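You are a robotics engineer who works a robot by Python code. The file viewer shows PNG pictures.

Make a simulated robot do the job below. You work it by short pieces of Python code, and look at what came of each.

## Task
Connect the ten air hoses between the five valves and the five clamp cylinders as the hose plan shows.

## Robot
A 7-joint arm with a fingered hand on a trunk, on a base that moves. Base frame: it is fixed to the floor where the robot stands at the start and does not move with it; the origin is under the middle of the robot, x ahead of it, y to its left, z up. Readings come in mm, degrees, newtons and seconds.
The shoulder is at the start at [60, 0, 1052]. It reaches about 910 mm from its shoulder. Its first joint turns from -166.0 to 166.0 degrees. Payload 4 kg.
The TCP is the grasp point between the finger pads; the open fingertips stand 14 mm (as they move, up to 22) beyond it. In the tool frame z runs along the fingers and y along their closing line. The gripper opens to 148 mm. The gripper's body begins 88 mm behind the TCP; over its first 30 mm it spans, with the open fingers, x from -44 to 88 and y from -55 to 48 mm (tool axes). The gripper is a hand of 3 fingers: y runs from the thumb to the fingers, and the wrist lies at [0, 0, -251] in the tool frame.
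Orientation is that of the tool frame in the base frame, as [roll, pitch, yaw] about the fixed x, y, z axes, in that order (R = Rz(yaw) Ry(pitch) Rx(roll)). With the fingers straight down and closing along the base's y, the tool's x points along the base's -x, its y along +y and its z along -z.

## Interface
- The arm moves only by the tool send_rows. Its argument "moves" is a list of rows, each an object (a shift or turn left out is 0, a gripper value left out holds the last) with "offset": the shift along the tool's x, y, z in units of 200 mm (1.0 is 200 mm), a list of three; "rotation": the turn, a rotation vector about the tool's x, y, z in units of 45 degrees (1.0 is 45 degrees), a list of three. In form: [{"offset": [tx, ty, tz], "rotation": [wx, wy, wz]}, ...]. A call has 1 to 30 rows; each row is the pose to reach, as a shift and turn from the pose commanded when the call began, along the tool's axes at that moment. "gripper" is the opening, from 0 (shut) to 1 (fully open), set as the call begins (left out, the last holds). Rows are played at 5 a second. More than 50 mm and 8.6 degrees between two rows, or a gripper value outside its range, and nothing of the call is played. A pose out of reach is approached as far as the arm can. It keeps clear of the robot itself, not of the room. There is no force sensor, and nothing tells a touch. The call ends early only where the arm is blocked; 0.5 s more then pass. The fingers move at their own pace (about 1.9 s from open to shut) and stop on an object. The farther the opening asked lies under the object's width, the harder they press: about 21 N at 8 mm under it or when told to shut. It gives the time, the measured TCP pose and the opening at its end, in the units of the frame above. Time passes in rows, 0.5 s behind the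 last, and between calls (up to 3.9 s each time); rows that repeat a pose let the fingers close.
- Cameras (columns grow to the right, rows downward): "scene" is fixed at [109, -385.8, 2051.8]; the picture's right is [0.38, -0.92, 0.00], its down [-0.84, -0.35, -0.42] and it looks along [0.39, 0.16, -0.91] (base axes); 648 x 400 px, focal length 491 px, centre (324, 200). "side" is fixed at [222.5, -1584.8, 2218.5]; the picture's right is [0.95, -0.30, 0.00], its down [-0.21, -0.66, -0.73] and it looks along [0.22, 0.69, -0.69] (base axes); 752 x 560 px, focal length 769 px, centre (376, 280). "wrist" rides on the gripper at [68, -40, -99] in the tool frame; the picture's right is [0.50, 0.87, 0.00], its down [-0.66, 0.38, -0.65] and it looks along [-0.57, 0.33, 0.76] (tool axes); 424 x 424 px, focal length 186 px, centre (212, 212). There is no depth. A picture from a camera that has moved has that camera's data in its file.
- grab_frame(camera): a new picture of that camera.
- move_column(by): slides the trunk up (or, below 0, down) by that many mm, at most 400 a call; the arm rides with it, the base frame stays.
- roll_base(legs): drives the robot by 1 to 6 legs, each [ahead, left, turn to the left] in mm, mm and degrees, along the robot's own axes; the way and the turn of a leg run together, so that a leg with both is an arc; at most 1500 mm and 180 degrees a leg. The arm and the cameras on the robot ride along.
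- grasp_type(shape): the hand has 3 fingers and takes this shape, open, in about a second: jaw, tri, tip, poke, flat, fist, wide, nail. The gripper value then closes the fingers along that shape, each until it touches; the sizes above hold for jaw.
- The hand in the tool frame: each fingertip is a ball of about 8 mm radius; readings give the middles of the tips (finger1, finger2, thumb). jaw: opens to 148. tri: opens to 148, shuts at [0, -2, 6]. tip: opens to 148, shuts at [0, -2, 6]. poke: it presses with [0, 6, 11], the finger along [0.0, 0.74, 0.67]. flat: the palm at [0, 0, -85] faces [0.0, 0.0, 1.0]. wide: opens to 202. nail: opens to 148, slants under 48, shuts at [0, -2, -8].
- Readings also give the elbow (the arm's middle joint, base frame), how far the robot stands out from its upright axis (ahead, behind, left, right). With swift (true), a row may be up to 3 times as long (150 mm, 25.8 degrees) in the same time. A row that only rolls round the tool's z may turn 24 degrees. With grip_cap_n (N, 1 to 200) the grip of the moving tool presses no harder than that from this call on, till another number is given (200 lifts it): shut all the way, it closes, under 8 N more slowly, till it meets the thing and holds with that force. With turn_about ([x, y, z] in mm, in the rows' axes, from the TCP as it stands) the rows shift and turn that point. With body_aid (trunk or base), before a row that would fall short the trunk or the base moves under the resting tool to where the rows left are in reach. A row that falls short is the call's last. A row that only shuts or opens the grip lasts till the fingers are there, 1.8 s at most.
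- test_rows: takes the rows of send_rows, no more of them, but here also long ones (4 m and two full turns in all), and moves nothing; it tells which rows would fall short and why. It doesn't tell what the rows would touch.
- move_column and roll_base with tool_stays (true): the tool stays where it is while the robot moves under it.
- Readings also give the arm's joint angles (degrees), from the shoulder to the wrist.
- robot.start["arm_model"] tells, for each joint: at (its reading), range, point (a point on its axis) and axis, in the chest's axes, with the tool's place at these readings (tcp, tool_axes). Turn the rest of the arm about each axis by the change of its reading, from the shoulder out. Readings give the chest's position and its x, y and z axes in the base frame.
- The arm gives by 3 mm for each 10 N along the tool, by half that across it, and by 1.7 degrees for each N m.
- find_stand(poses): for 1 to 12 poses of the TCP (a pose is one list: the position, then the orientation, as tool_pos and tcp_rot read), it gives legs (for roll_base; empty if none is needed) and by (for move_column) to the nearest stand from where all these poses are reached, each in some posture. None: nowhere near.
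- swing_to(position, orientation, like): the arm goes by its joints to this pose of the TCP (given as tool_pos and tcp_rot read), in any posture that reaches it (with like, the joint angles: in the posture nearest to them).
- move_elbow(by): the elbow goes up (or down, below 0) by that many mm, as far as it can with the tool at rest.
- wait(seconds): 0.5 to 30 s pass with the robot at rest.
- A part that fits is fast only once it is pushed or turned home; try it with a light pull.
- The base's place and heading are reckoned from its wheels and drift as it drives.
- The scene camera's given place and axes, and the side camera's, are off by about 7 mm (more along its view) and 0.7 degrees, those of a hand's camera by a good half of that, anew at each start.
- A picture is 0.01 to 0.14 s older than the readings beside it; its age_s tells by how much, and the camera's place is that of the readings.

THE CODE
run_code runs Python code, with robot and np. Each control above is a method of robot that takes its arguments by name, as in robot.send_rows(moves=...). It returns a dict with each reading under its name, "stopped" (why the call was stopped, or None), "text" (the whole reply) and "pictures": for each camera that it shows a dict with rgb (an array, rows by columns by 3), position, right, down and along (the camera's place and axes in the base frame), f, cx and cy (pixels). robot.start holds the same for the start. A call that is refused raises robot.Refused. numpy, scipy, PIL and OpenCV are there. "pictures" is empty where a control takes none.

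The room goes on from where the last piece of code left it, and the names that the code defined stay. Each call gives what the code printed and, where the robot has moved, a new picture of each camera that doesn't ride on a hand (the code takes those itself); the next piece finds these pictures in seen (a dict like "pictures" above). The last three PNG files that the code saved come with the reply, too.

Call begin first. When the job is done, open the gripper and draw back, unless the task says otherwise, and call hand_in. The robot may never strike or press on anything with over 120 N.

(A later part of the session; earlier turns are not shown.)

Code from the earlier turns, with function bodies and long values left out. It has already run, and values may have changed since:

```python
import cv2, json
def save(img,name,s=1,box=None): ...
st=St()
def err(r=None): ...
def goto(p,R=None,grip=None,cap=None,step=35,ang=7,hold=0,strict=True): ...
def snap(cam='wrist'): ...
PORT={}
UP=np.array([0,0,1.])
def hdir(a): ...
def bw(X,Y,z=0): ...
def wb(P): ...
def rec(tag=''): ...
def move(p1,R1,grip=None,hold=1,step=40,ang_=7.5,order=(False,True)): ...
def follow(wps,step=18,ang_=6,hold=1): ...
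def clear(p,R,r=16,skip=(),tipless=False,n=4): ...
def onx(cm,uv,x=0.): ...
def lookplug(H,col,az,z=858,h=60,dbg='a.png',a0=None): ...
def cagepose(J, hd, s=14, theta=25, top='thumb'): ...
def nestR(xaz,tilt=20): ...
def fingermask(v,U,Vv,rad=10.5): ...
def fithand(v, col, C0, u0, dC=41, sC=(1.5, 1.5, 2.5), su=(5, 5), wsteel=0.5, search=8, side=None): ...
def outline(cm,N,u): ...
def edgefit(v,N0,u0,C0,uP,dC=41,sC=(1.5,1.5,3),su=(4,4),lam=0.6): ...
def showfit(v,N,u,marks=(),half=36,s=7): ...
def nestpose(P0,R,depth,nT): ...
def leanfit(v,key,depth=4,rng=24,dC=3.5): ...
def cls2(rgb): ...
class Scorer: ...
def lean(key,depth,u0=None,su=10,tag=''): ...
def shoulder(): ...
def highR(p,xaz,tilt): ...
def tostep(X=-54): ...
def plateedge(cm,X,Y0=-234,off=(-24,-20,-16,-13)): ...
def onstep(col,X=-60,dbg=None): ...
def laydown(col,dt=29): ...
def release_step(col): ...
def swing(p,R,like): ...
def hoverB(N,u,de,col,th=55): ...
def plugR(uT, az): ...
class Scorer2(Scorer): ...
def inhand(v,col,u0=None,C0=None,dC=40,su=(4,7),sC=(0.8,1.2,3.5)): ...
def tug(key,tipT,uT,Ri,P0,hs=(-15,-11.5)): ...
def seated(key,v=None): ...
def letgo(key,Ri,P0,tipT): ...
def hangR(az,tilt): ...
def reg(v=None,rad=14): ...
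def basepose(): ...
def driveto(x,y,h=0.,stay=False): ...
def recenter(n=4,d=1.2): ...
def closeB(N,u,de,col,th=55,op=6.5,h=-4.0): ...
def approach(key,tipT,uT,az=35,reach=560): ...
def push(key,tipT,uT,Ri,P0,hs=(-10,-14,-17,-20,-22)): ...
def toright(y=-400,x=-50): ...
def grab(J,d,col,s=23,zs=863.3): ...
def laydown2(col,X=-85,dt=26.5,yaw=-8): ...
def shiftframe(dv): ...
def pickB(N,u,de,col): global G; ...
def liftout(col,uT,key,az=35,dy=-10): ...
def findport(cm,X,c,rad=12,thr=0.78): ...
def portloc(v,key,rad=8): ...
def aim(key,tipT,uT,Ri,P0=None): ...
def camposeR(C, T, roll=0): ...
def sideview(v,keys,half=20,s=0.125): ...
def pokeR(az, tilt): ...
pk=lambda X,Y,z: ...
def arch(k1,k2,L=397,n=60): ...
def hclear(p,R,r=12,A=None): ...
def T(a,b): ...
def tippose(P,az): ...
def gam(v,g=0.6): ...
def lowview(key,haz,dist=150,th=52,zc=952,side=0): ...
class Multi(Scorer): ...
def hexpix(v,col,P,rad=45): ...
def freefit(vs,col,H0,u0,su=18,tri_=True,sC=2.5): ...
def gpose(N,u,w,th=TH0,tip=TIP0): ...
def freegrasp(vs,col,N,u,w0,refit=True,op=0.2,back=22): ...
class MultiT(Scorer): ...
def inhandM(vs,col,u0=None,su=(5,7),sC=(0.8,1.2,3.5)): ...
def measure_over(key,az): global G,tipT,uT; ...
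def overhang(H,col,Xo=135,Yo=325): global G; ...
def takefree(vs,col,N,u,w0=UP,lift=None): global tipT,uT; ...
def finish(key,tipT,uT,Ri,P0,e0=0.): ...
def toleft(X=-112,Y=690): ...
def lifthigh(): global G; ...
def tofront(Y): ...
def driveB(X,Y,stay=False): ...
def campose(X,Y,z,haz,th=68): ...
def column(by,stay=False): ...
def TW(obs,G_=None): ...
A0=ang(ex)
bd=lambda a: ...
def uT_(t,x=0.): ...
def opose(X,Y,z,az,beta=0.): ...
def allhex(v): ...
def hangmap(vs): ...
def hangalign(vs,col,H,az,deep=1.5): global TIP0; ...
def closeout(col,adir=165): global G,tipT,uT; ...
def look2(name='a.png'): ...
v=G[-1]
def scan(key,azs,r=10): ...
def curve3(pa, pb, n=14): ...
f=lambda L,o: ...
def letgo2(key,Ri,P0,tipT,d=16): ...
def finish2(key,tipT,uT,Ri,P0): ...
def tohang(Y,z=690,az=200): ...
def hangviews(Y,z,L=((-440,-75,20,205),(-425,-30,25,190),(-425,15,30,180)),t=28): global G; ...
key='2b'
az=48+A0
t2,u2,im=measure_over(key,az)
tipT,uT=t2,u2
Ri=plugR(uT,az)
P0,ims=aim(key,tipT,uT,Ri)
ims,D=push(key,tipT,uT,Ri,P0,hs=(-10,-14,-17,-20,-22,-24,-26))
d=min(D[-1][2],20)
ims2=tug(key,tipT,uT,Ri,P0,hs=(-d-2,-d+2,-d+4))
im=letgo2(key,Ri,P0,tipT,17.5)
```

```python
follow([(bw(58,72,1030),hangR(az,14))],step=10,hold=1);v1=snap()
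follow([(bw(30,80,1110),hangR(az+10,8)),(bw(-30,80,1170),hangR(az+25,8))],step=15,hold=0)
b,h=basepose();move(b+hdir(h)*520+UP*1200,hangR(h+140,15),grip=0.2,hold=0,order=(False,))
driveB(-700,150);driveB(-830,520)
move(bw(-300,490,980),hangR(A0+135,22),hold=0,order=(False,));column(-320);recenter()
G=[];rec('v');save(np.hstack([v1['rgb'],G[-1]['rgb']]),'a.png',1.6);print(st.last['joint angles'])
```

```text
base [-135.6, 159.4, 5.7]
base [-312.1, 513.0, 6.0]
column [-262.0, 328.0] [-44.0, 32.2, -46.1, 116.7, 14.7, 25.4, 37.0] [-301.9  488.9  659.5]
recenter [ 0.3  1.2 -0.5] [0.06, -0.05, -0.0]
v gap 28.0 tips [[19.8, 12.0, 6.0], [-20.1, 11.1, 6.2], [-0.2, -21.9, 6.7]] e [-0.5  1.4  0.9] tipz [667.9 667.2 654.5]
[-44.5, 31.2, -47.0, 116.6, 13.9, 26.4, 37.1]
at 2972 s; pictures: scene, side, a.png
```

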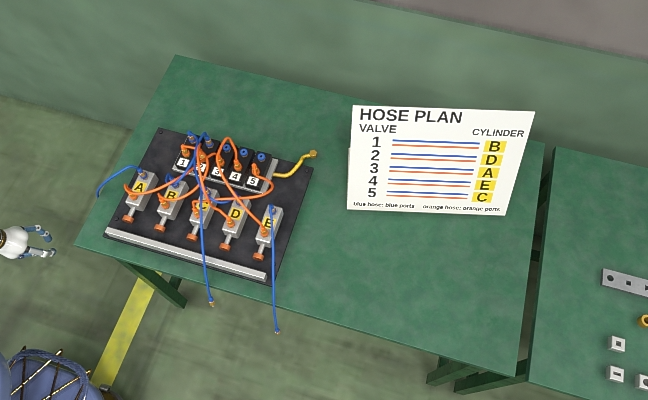

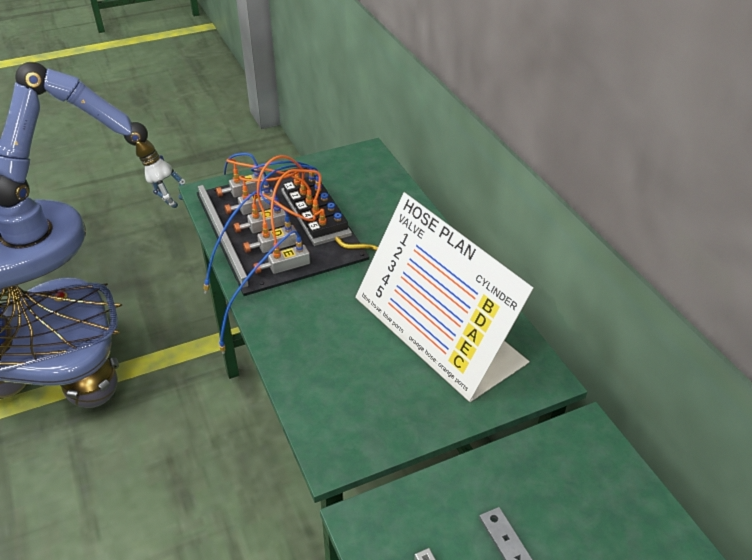

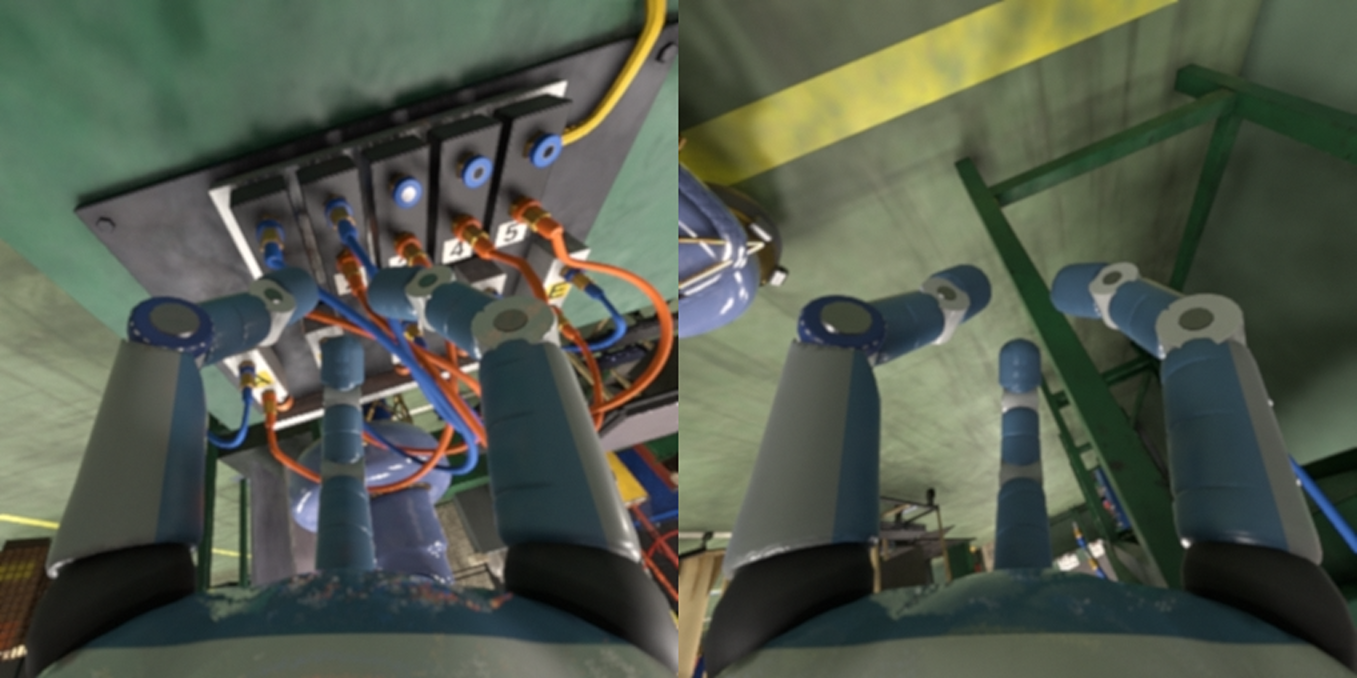

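```python
G=[]
for (X,Y,z,a) in ((-262,440,690,120),(-215,435,700,112),(-150,440,660,108)):
    goto(bw(X,Y,z),hangR(A0+a,28),step=20,hold=2);rec('v')
save(np.hstack([g['rgb'] for g in G]),'a.png',1.15);print(st.last['joint angles']);hangmap(G)
```

```text
v gap 28.0 tips [[19.8, 12.0, 6.0], [-20.1, 11.1, 6.2], [-0.2, -21.9, 6.7]] e [ 0.8 -1.2  1. ] tipz [691.4 690.8 674.7]
v gap 28.0 tips [[19.8, 12.0, 6.0], [-20.1, 11.1, 6.2], [-0.2, -21.9, 6.7]] e [ 1.5 -0.4  0.9] tipz [701.2 700.8 684.6]
v gap 28.0 tips [[19.8, 12.0, 6.0], [-20.1, 11.1, 6.2], [-0.2, -21.9, 6.7]] e [-0.1 -0.5  0.6] tipz [660.9 660.5 644.4]
[-30.0, 61.8, -51.0, 68.4, 20.1, 54.6, 63.2]
('b', [-162.0, 329.0, 653.0], 0.7, (0, 2))
at 2976 s; pictures: scene, side, a.png
```

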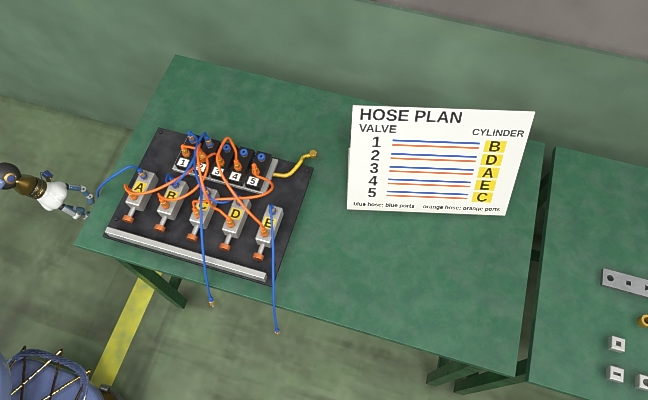

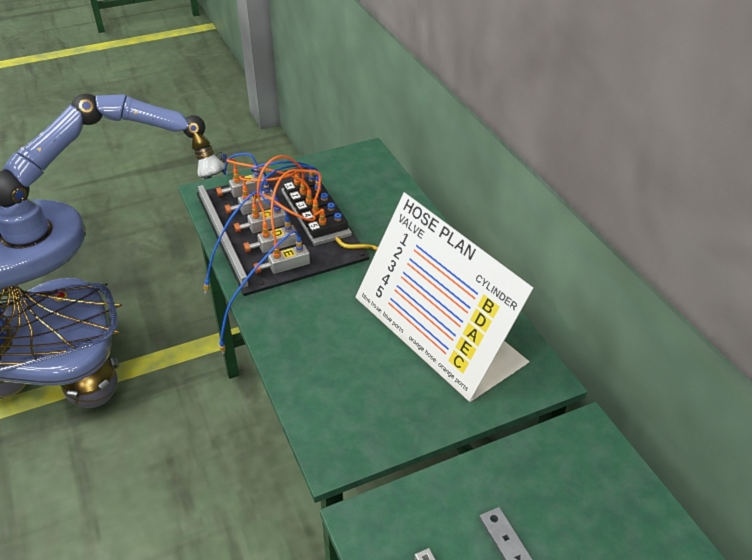

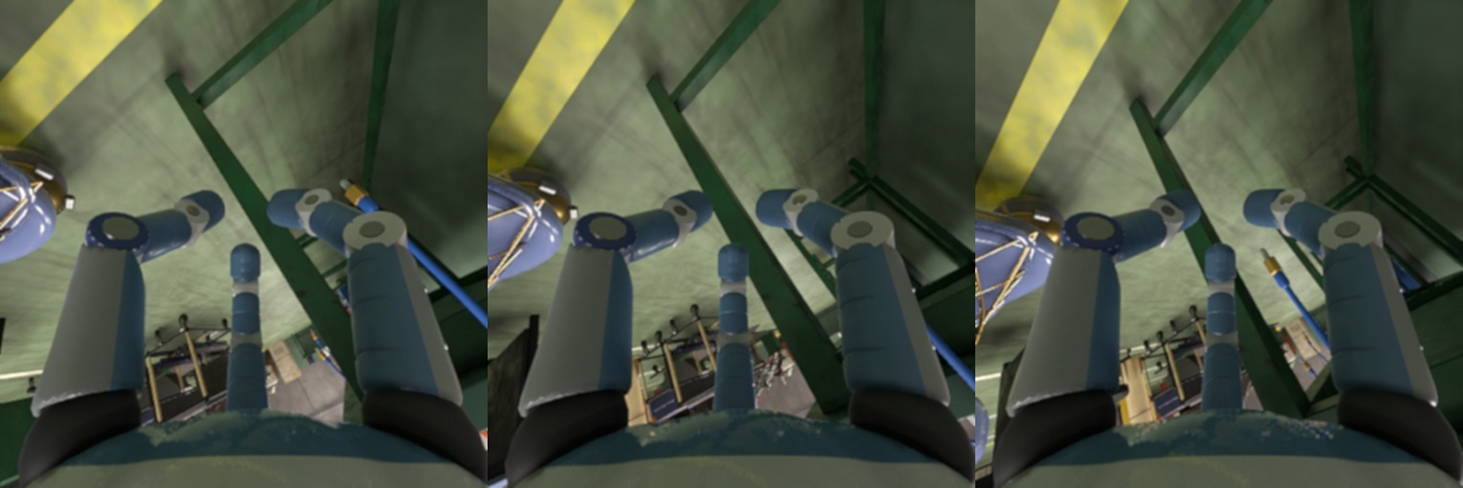

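```python
goto(bw(-215,395,715),hangR(A0+110,28),step=20,hold=2);rec('v')
VS=[G[0],G[2],G[3]];hangmap(VS)
N,u=hangalign(VS,'b',bw(-162,329,653),98,deep=3.5);print(st.last['joint angles'])
```

```text
v gap 28.0 tips [[19.8, 12.0, 6.0], [-20.1, 11.1, 6.2], [-0.2, -21.9, 6.7]] e [-0.8  1.   0.4] tipz [715.7 715.2 699.1]
('b', [-162.0, 328.0, 652.0], 0.1, (0, 2))
('b', [-162.0, 329.0, 653.0], 0.7, (0, 1))
('b', [-162.0, 330.0, 654.0], 0.4, (1, 2))
free tip [-161.4  327.4  633.2] az -64.3 dip 84.6 x [-0.1  0.4  3.1 -2.4 -4.8] score 120
[-163.   334.5  665.7] [('bench', 16.0), ('plate', 118.4)]
near gap 28.0 tips [[19.8, 12.0, 6.0], [-20.1, 11.1, 6.2], [-0.2, -21.9, 6.7]] e [-0.9 -0.1  1.4] tipz [668.3 666.8 646.2]
free tip [-161.5  328.7  632.9] az -39.4 dip 87.7 x [-0.   0.  -0.2  0.6  3.4] score 176
at gap 28.0 tips [[19.8, 12.0, 6.0], [-20.1, 11.1, 6.2], [-0.2, -21.9, 6.7]] e [ 0.5 -0.8  2.2] tipz [670.5 668.8 649.9]
at [ -1.3 -15.9  30.6] [-0.0, -0.57, 0.82] [-1.2 -1.1  0.8 -0.3 -1.4] 74
at2 gap 28.0 tips [[19.8, 12.0, 6.0], [-20.1, 11.1, 6.2], [-0.2, -21.9, 6.7]] e [-0.2 -0.7  0.5] tipz [667.5 665.8 646.9]
[-25.1, 64.9, -56.9, 69.7, 19.7, 51.4, 67.3]
at 2983 s; pictures: scene, side, b.png, c.png, a.png
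```

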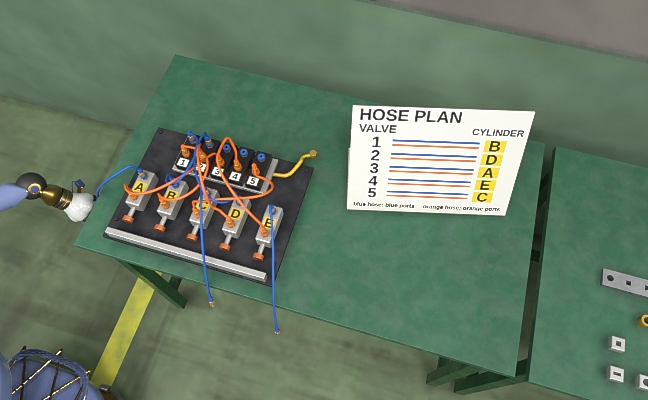

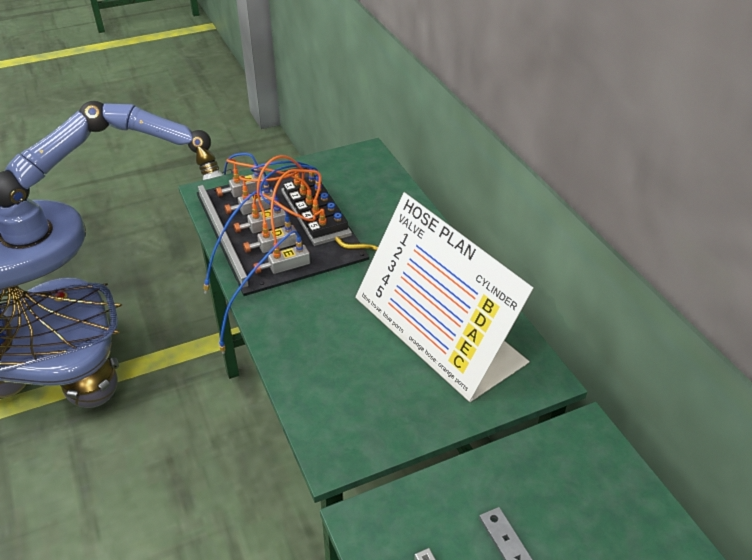

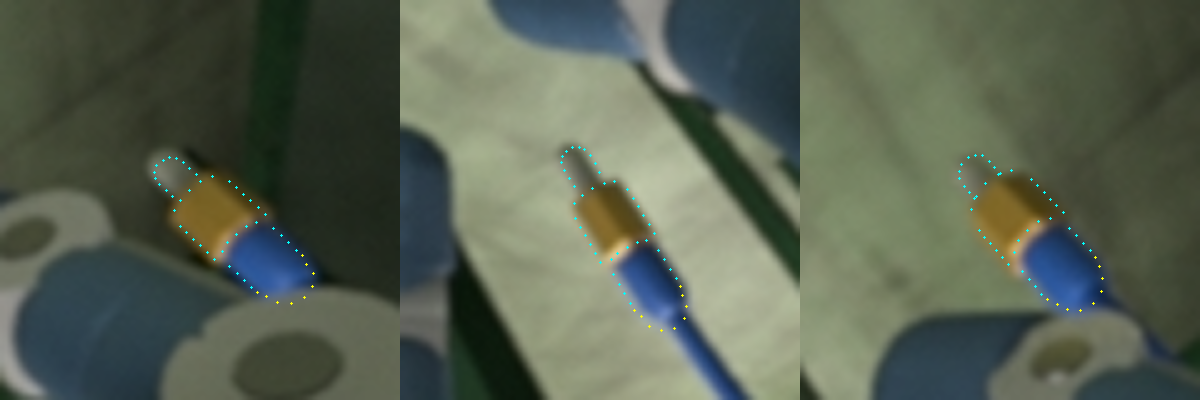

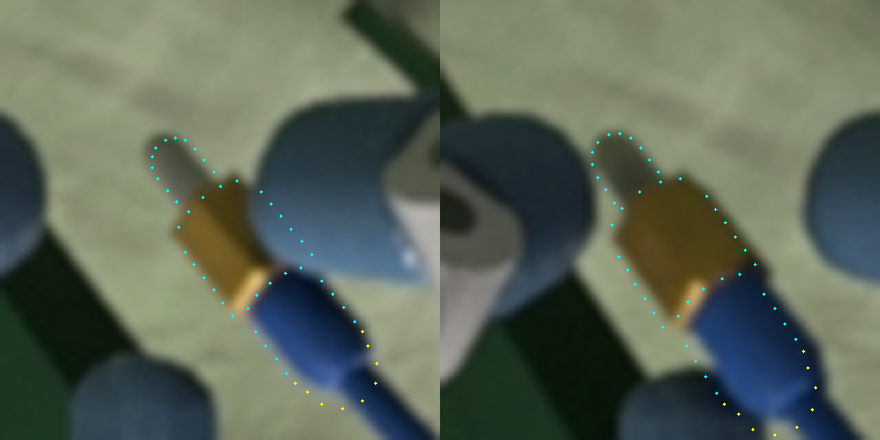

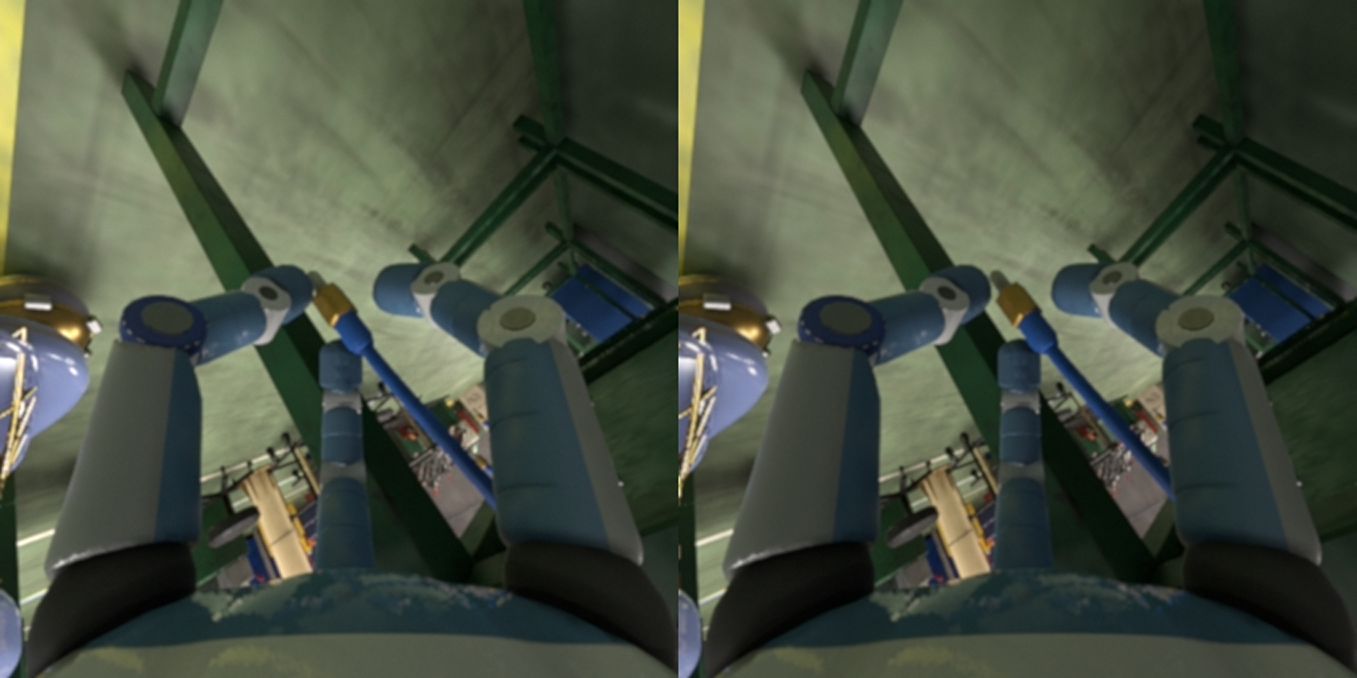

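```python
closeout('b',100)
```

```text
shut gap 15.3 tips [[11.2, 5.7, 4.2], [-10.2, 4.0, 5.0], [0.0, -10.3, 3.0]] e [-0.1 -0.7  0.6] tipz [665.2 663.  656.7]
out gap 14.3 tips [[9.7, 6.1, 4.4], [-9.7, 4.9, 5.0], [0.0, -10.3, 3.0]] e [0.1 0.  1.2] tipz [740.9 739.2 732.3]
inhand tip [ -0.9 -11.4  37.1] u [-0.0, -0.39, 0.92] x [-0.7 -0.3 -1.  -0.2  1.1] score 40
at 2989 s; pictures: scene, side, b.png, a.png
```

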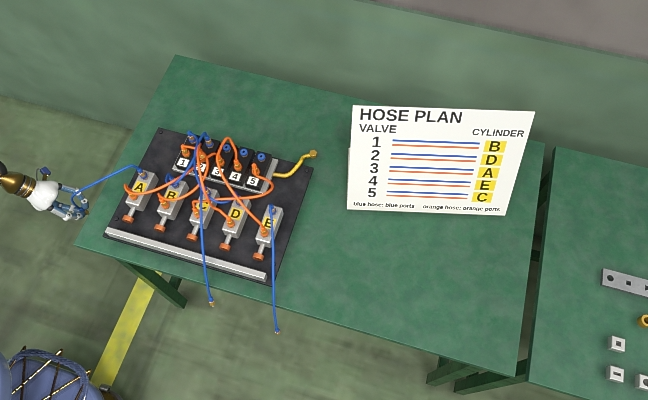

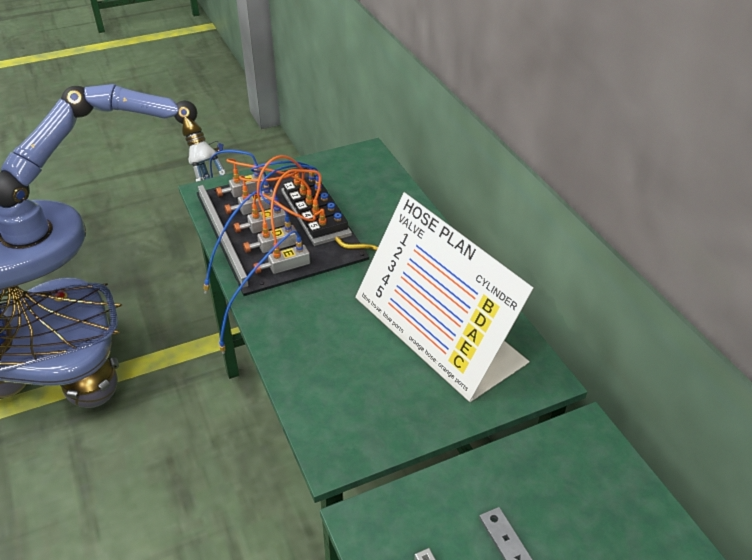

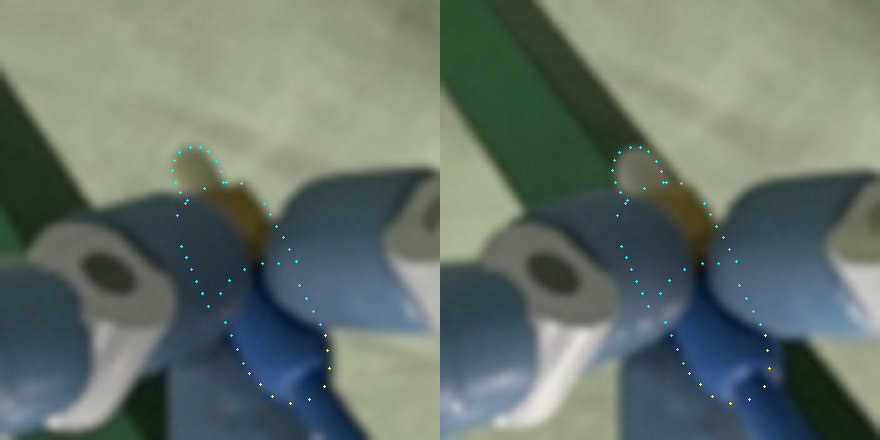

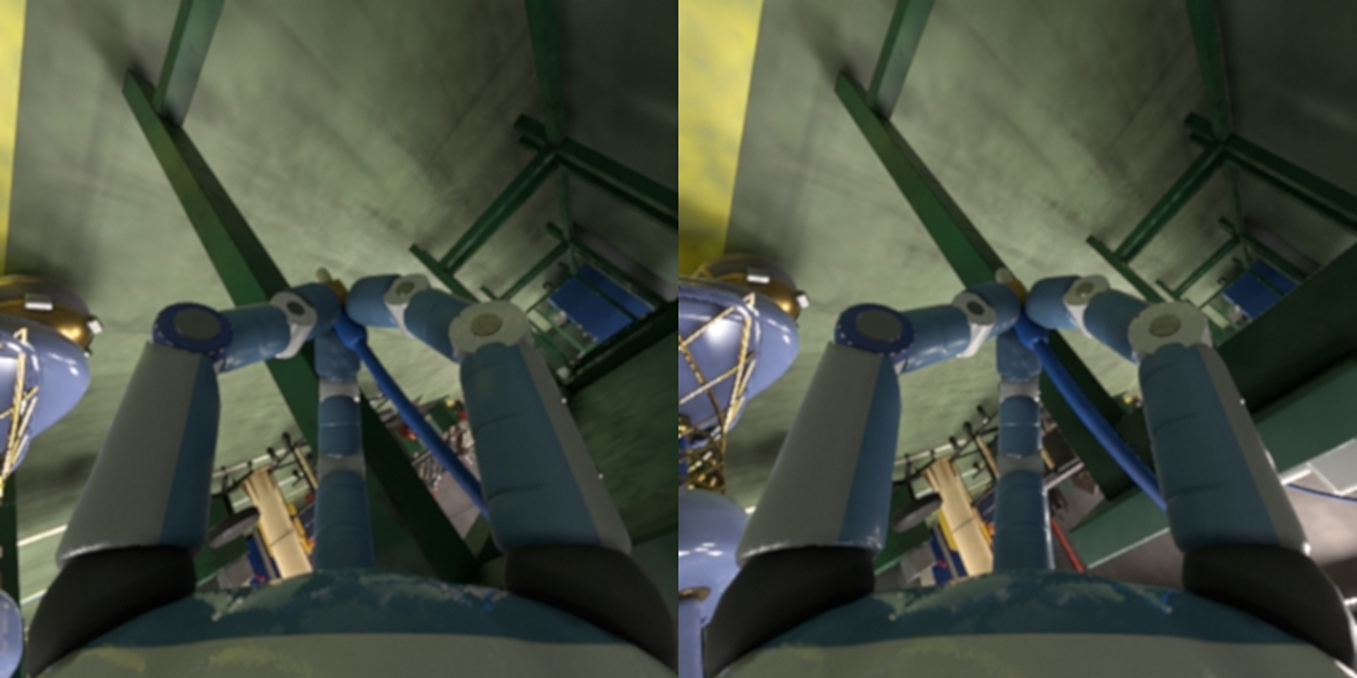

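```python
goto(*opose(-185,410,735,105),step=10,hold=0);column(150)
goto(*opose(-205,400,890,115),step=10,hold=0);column(170);print(wb(st.p),err(),st.last['joint angles'],st.last['trunk travel left (down, up)'])
follow([opose(-270,325,1080,142)],step=12,ang_=4,hold=0)
driveB(-900,260,stay=True)
follow([opose(-315,200,1095,178)],step=12,ang_=4,hold=1);v1=snap();print(wb(st.p),err(),st.last['joint angles'],st.last['finger_gap'])
driveB(-860,80,stay=True)
follow([opose(-270,75,1115,215)],step=12,ang_=4,hold=1);v2=snap();print(wb(st.p),err(),st.last['joint angles'],st.last['finger_gap'])
save(np.hstack([v1['rgb'],v2['rgb']]),'a.png',1.6)
```

```text
column [-412.0, 178.0] [-28.9, 49.0, -55.1, 68.8, 19.2, 66.7, 57.7] [-185.3  414.   923.7]
column [-582.0, 8.0] [-30.6, 41.8, -54.0, 79.3, 17.5, 58.9, 45.6] [-206.3  403.1 1098.4]
[-206.3  403.1 1098.4] (array([0., 0., 0.]), array([0., 0., 0.])) [-30.6, 41.8, -54.0, 79.3, 17.5, 58.9, 45.6] [-582.0, 8.0]
base [-346.7, 244.6, 6.4]
[-318.9  200.9 1133.6] (array([-1.8,  0.2, -0. ]), array([ 0.3, -0. ,  0.1])) [-21.8, 15.7, -33.7, 101.2, 17.9, 44.1, -18.8] 14.6
base [-289.0, 74.2, 6.3]
[-273.7   73.3 1153.6] (array([ 1.3,  0.1, -0.8]), array([0. , 0.1, 0. ])) [-11.0, 18.7, -22.9, 91.7, 28.3, 57.7, -58.5] 13.9
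at 3015 s; pictures: scene, side, a.png
```

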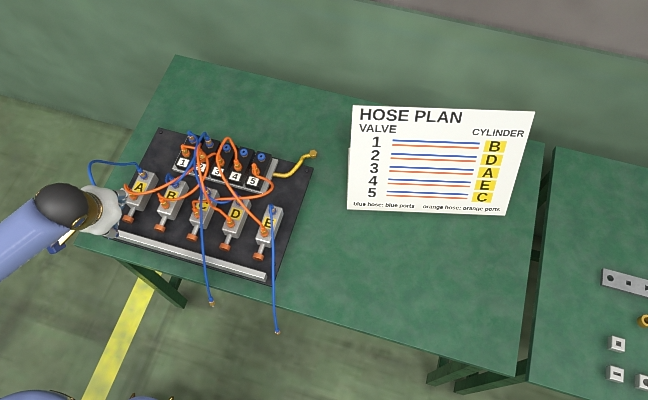

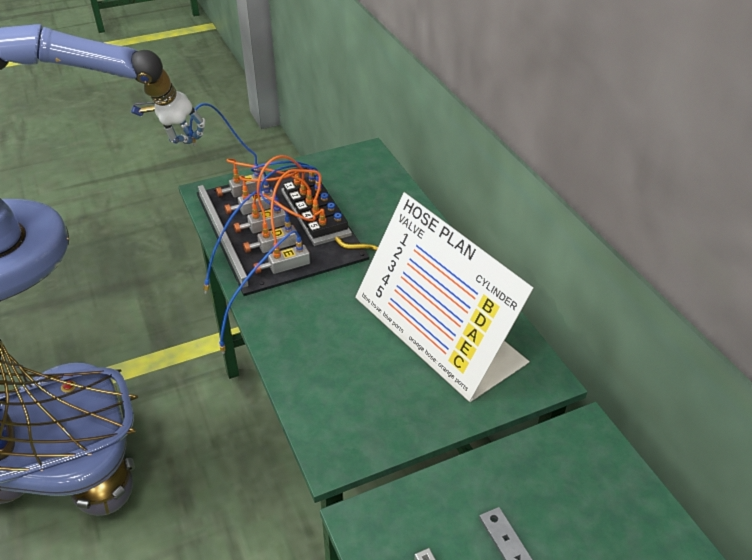

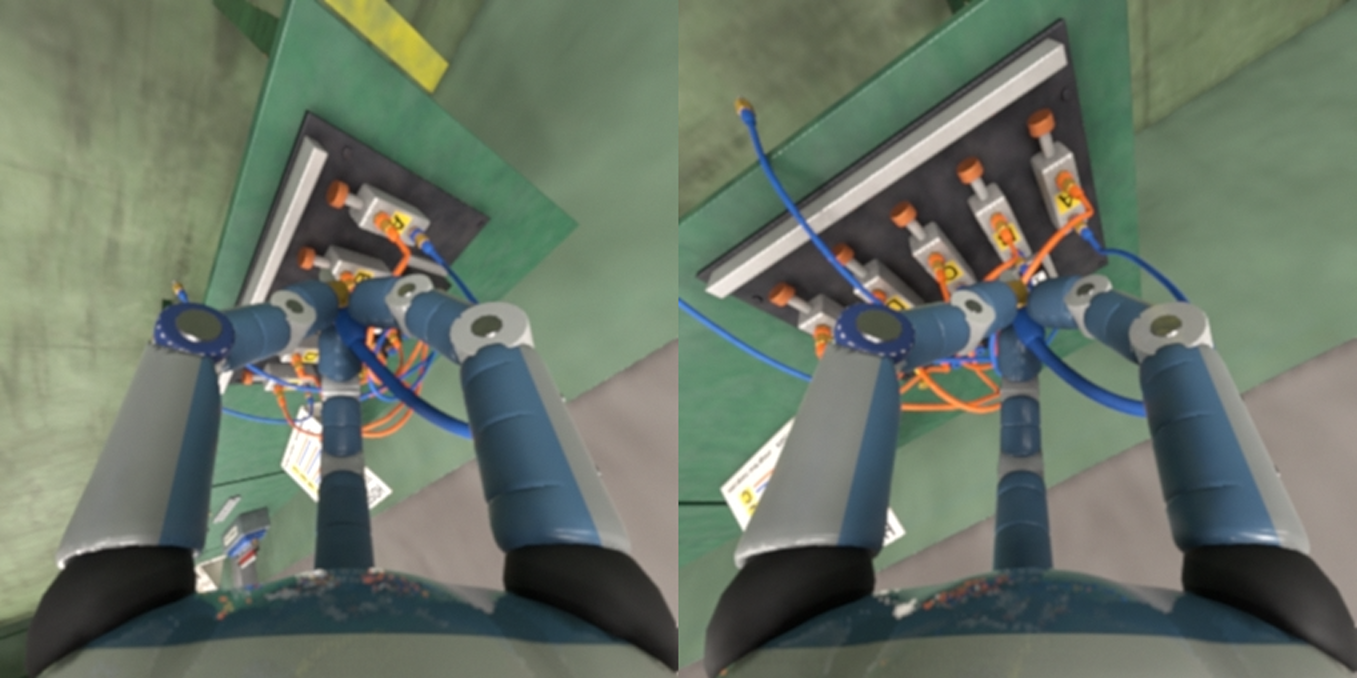

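```python
driveB(-720,10,stay=True)
follow([opose(-170,20,1122,250)],step=12,ang_=4,hold=0)
driveB(-585,-30,stay=True)
follow([opose(-70,10,1122,282),opose(10,10,1100,305)],step=12,ang_=4,hold=1);v2=snap();print(wb(st.p),err(),st.last['joint angles'],st.last['finger_gap'])
save(v2['rgb'],'a.png',2)
```

```text
base [-136.4, 23.7, 6.2]
base [-6.6, 4.8, 6.4]
[  11.7    6.3 1138.6] (array([ 0. , -2.1, -0.7]), array([-0. , -0.2,  0.1])) [-0.9, 48.2, -10.9, 44.4, 25.0, 103.3, -131.1] 14.4
at 3030 s; pictures: scene, side, a.png
```

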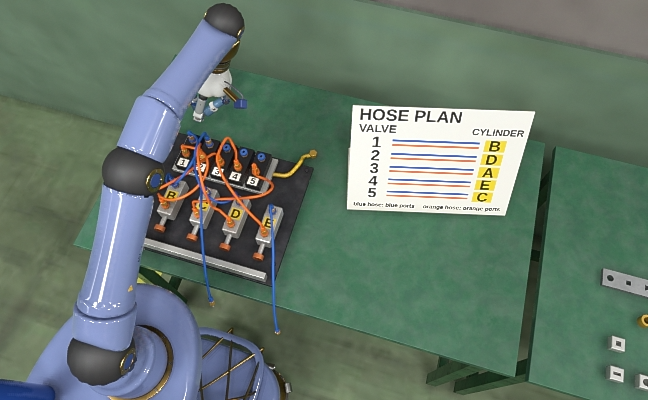

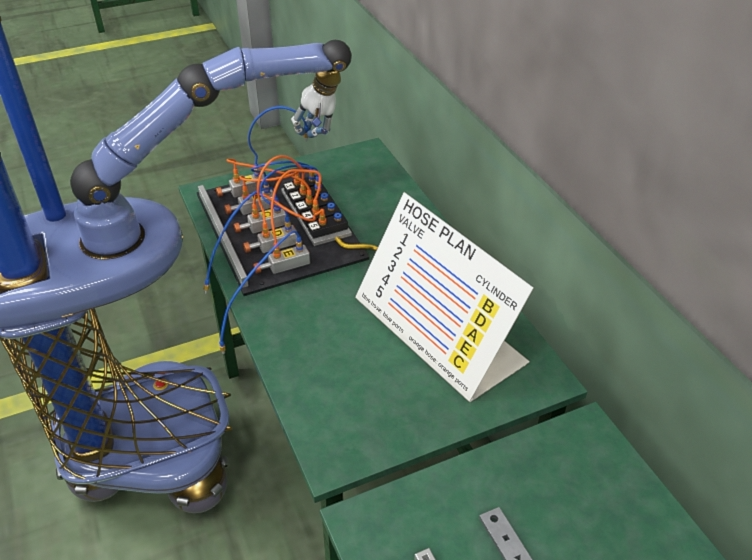

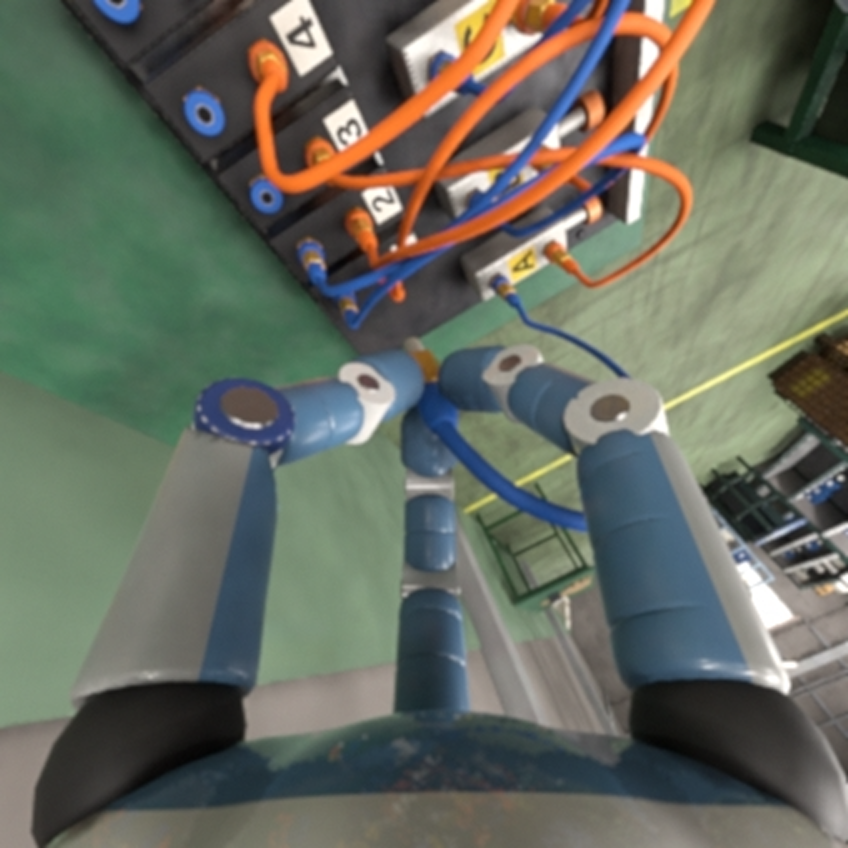

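```python
scan('3b',(300,315,330))
follow([opose(45,8,1050,315),opose(52,4,985,315)],step=8,ang_=4,hold=1);print(wb(st.p),err(),st.last['joint angles'],st.last['finger_gap'])
recenter();v=snap();reg(v,rad=24);save(v['rgb'],'a.png',2)
```

```text
3b 300 [('p3b', 1.0), ('plug3o', 6.2), ('valves', 15.2)] [('plug3o', 0.3)]
3b 315 [('p3b', 0.9), ('plug3o', 11.3), ('valves', 15.2)] [('p3b', 1.4)]
3b 330 [('p3b', 1.0), ('plug2b', 9.8), ('valves', 15.2)] [('p3b', 2.1)]
NOT MOVED: would fall short: row 8, 9, 10, 11 (row 8: joint 6 at its end (1 is at the shoulder); short by 8.0 mm and 1.0 degrees; another posture of the arm reaches the last pose; with body_aid the robot looks for a place from which the rows are in reach)
Traceback (most recent call last):
  File "code357", line 2, in <module>
    follow([opose(45,8,1050,315),opose(52,4,985,315)],step=8,ang_=4,hold=1);print(wb(st.p),err(),st.last['joint angles'],st.last['finger_gap'])
    ~~~~~~^^^^^^^^^^^^^^^^^^^^^^^^^^^^^^^^^^^^^^^^^^^^^^^^^^^^^^^^^^^^^^^^^
  File "code71", line 5, in follow
    return play(ps+ps[-1:]*hold)
  File "code34", line 8, in play
    print('NOT MOVED:',t.split('\n')[0]);raise Short()
                                         ^^^^^^^^^^^^^
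Short
at 3030 s; pictures: scene, side
```

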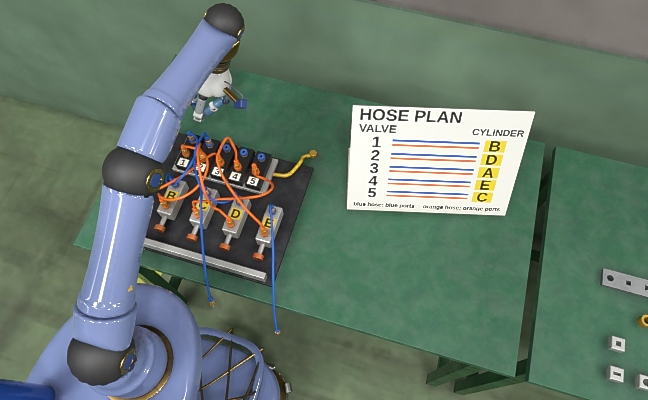

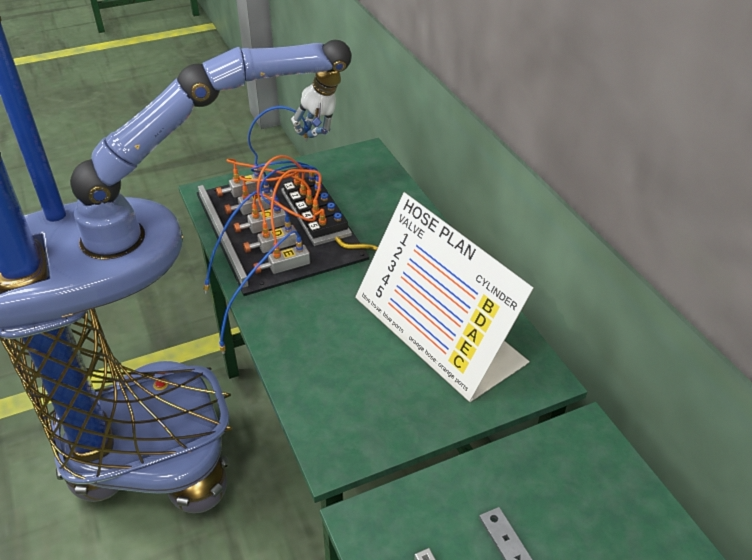

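```python
uT0=uT.copy();uT=uT_(14)
follow([opose(45,8,1050,315),opose(50,4,985,315)],step=8,ang_=4,hold=1);print(wb(st.p),err(),st.last['joint angles'],st.last['finger_gap'])
recenter();v=snap();reg(v,rad=24);save(v['rgb'],'a.png',2);uT=uT_(19)
```

```text
[  47.9    4.9 1023.8] (array([ 1.7, -0.6, -0.7]), array([-0.1,  0.2, -0.1])) [-5.4, 56.7, -13.7, 47.4, 20.5, 88.2, -141.9] 15.2
recenter [ 0.  -1.7 -1.4] [-0.04, 0.23, -0.06]
reg: too few ports
at 3037 s; pictures: scene, side, a.png
```

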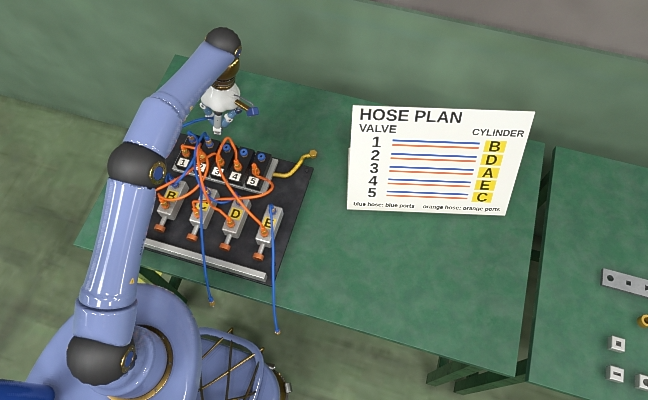

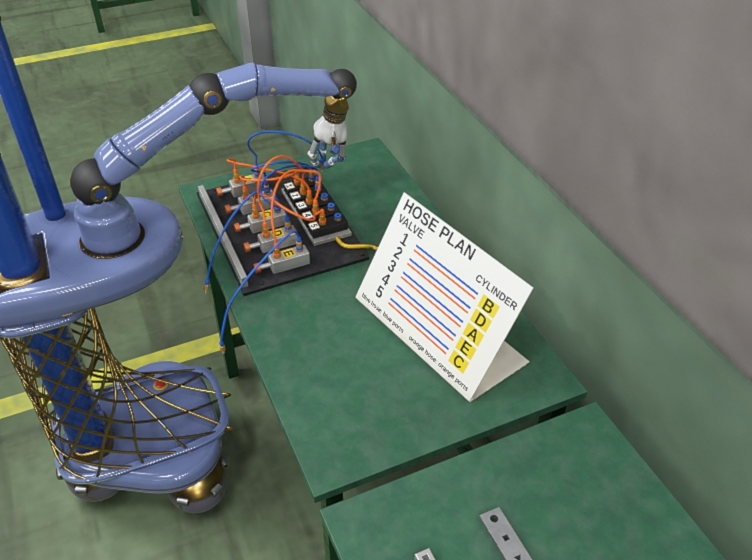

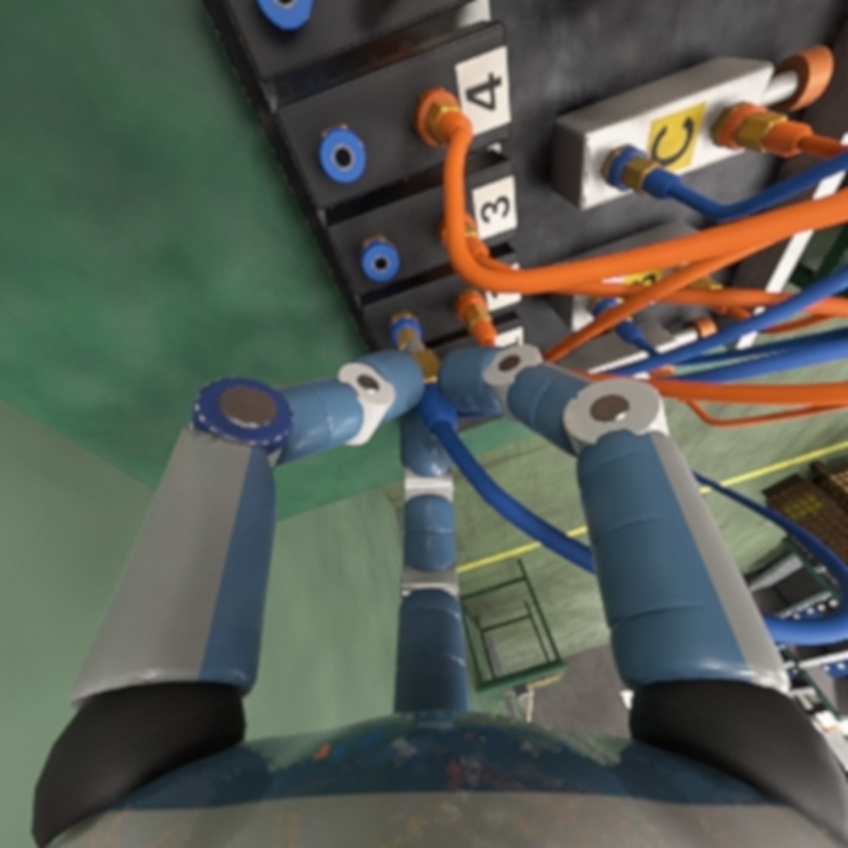

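```python
for k in ('3b','4b'):
    P,n_=portloc(v,k,rad=20);print(k,None if P is None else P-PORT[k],n_)
```

```text
3b [2.6 5.1 0. ] 1
4b [2.7 5.1 0. ] 1
at 3037 s; pictures: none, as the robot has not moved
```

```python
shiftframe(-np.array([2.65,5.1,0]))
key='3b';az=315+A0
follow([tippose(PORT[key]+UP*30,az)],step=6,ang_=3,hold=1)
t2,u2,im=measure_over(key,az);print(tipT,uT,t2,u2);save(im,'b.png');save(G[-1]['rgb'],'a.png',2);print(st.last['joint angles'],portloc(G[-1],key,rad=10)[0]-PORT[key])
```

```text
mean err [0.1 0.2 0.4]
inhand tip [-0.2 -5.3 39.5] u [-0.0, -0.2, 0.98] x [-0.6  0.1 -0.9 -0.3  7.5] score 58
[ -0.9 -11.4  37.1] [ 0.  -0.3  0.9] [-0.2 -5.3 39.5] [-0.  -0.2  1. ]
[-2.3, 63.2, -10.4, 42.5, 21.5, 89.8, -142.6] [-0.6  0.9  0. ]
at 3043 s; pictures: scene, side, b.png, a.png
```

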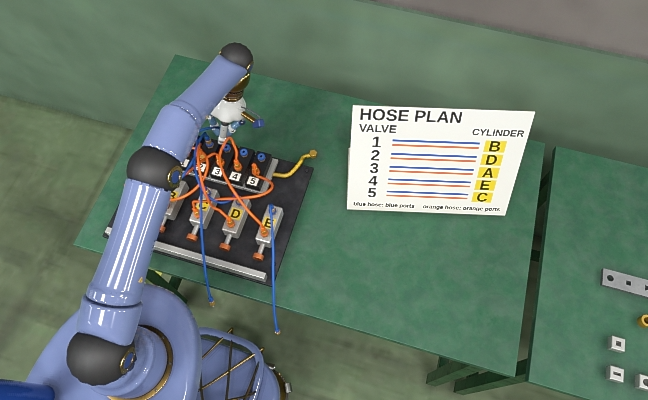

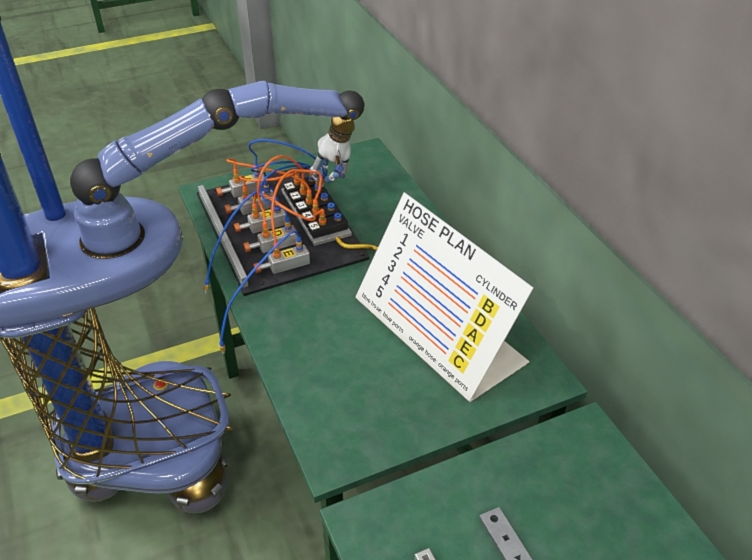

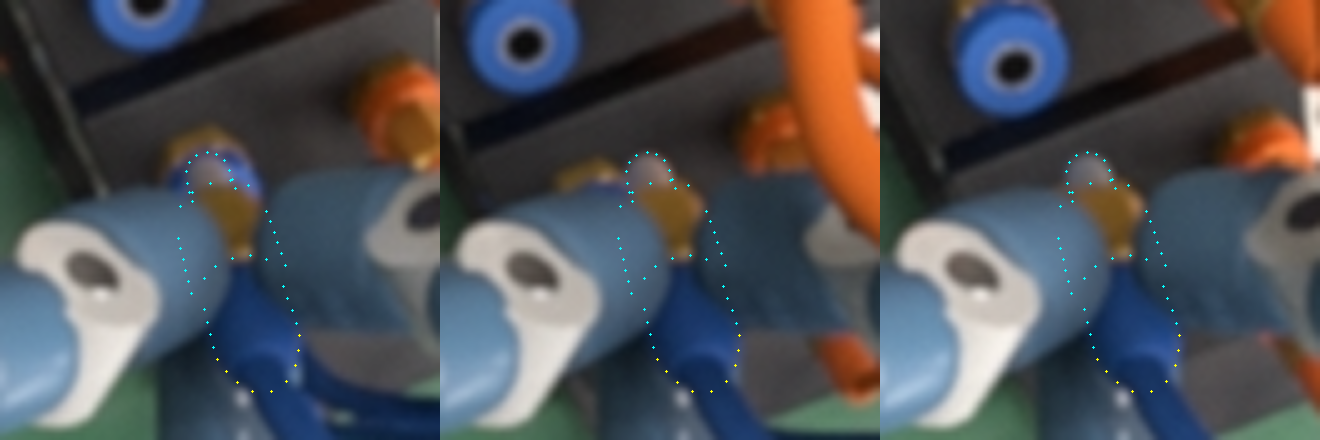

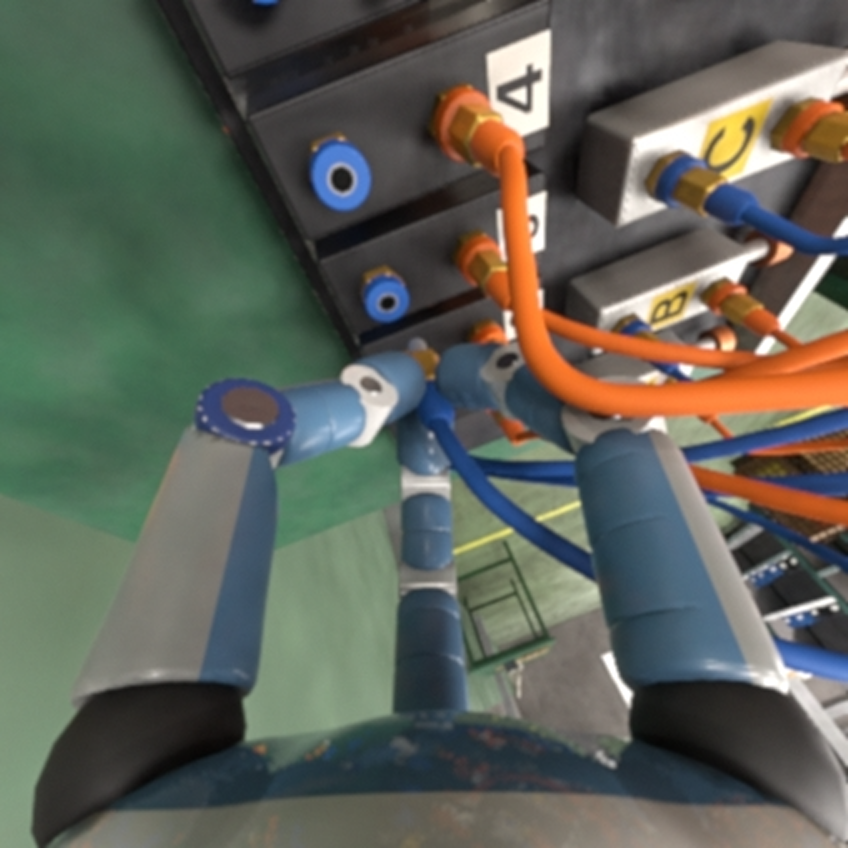

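```python
tipT,uT=t2,u2;Ri=plugR(uT,az);print(clear(PORT[key]-UP*17-Ri@tipT,Ri,10))
follow([tippose(PORT[key]+UP*22,az)],step=5,ang_=3,hold=2);G=[snap()]
P0,ims=aim(key,tipT,uT,Ri);save(np.hstack(ims),'b.png');print(err(),st.last['joint angles'])
```

```text
[('p3b', 5.7), ('plug3o', 8.6), ('plug2b', 11.6), ('valves', 20.0)]
+3 gap 14.0 tips [[10.8, 5.3, 3.3], [-9.1, 4.6, 4.0], [-0.3, -9.8, 3.7]] e [0.6 0.5 0.3] tipz [957.  956.2 953.6]
-2 gap 14.1 tips [[10.8, 5.3, 3.3], [-9.1, 4.6, 4.0], [-0.3, -9.8, 3.7]] e [-0.7  1.2 -0.7] tipz [951.1 950.2 947.6]
-6 gap 14.1 tips [[10.8, 5.3, 3.3], [-9.1, 4.6, 4.0], [-0.3, -9.8, 3.7]] e [-0.1  0.7  1.4] tipz [949.1 948.3 945.8]
(array([-0.1,  0.7,  1.4]), array([-0. , -0.3, -0.1])) [-7.3, 58.5, -14.4, 56.2, 20.6, 75.7, -144.0]
at 3049 s; pictures: scene, side, b.png
```

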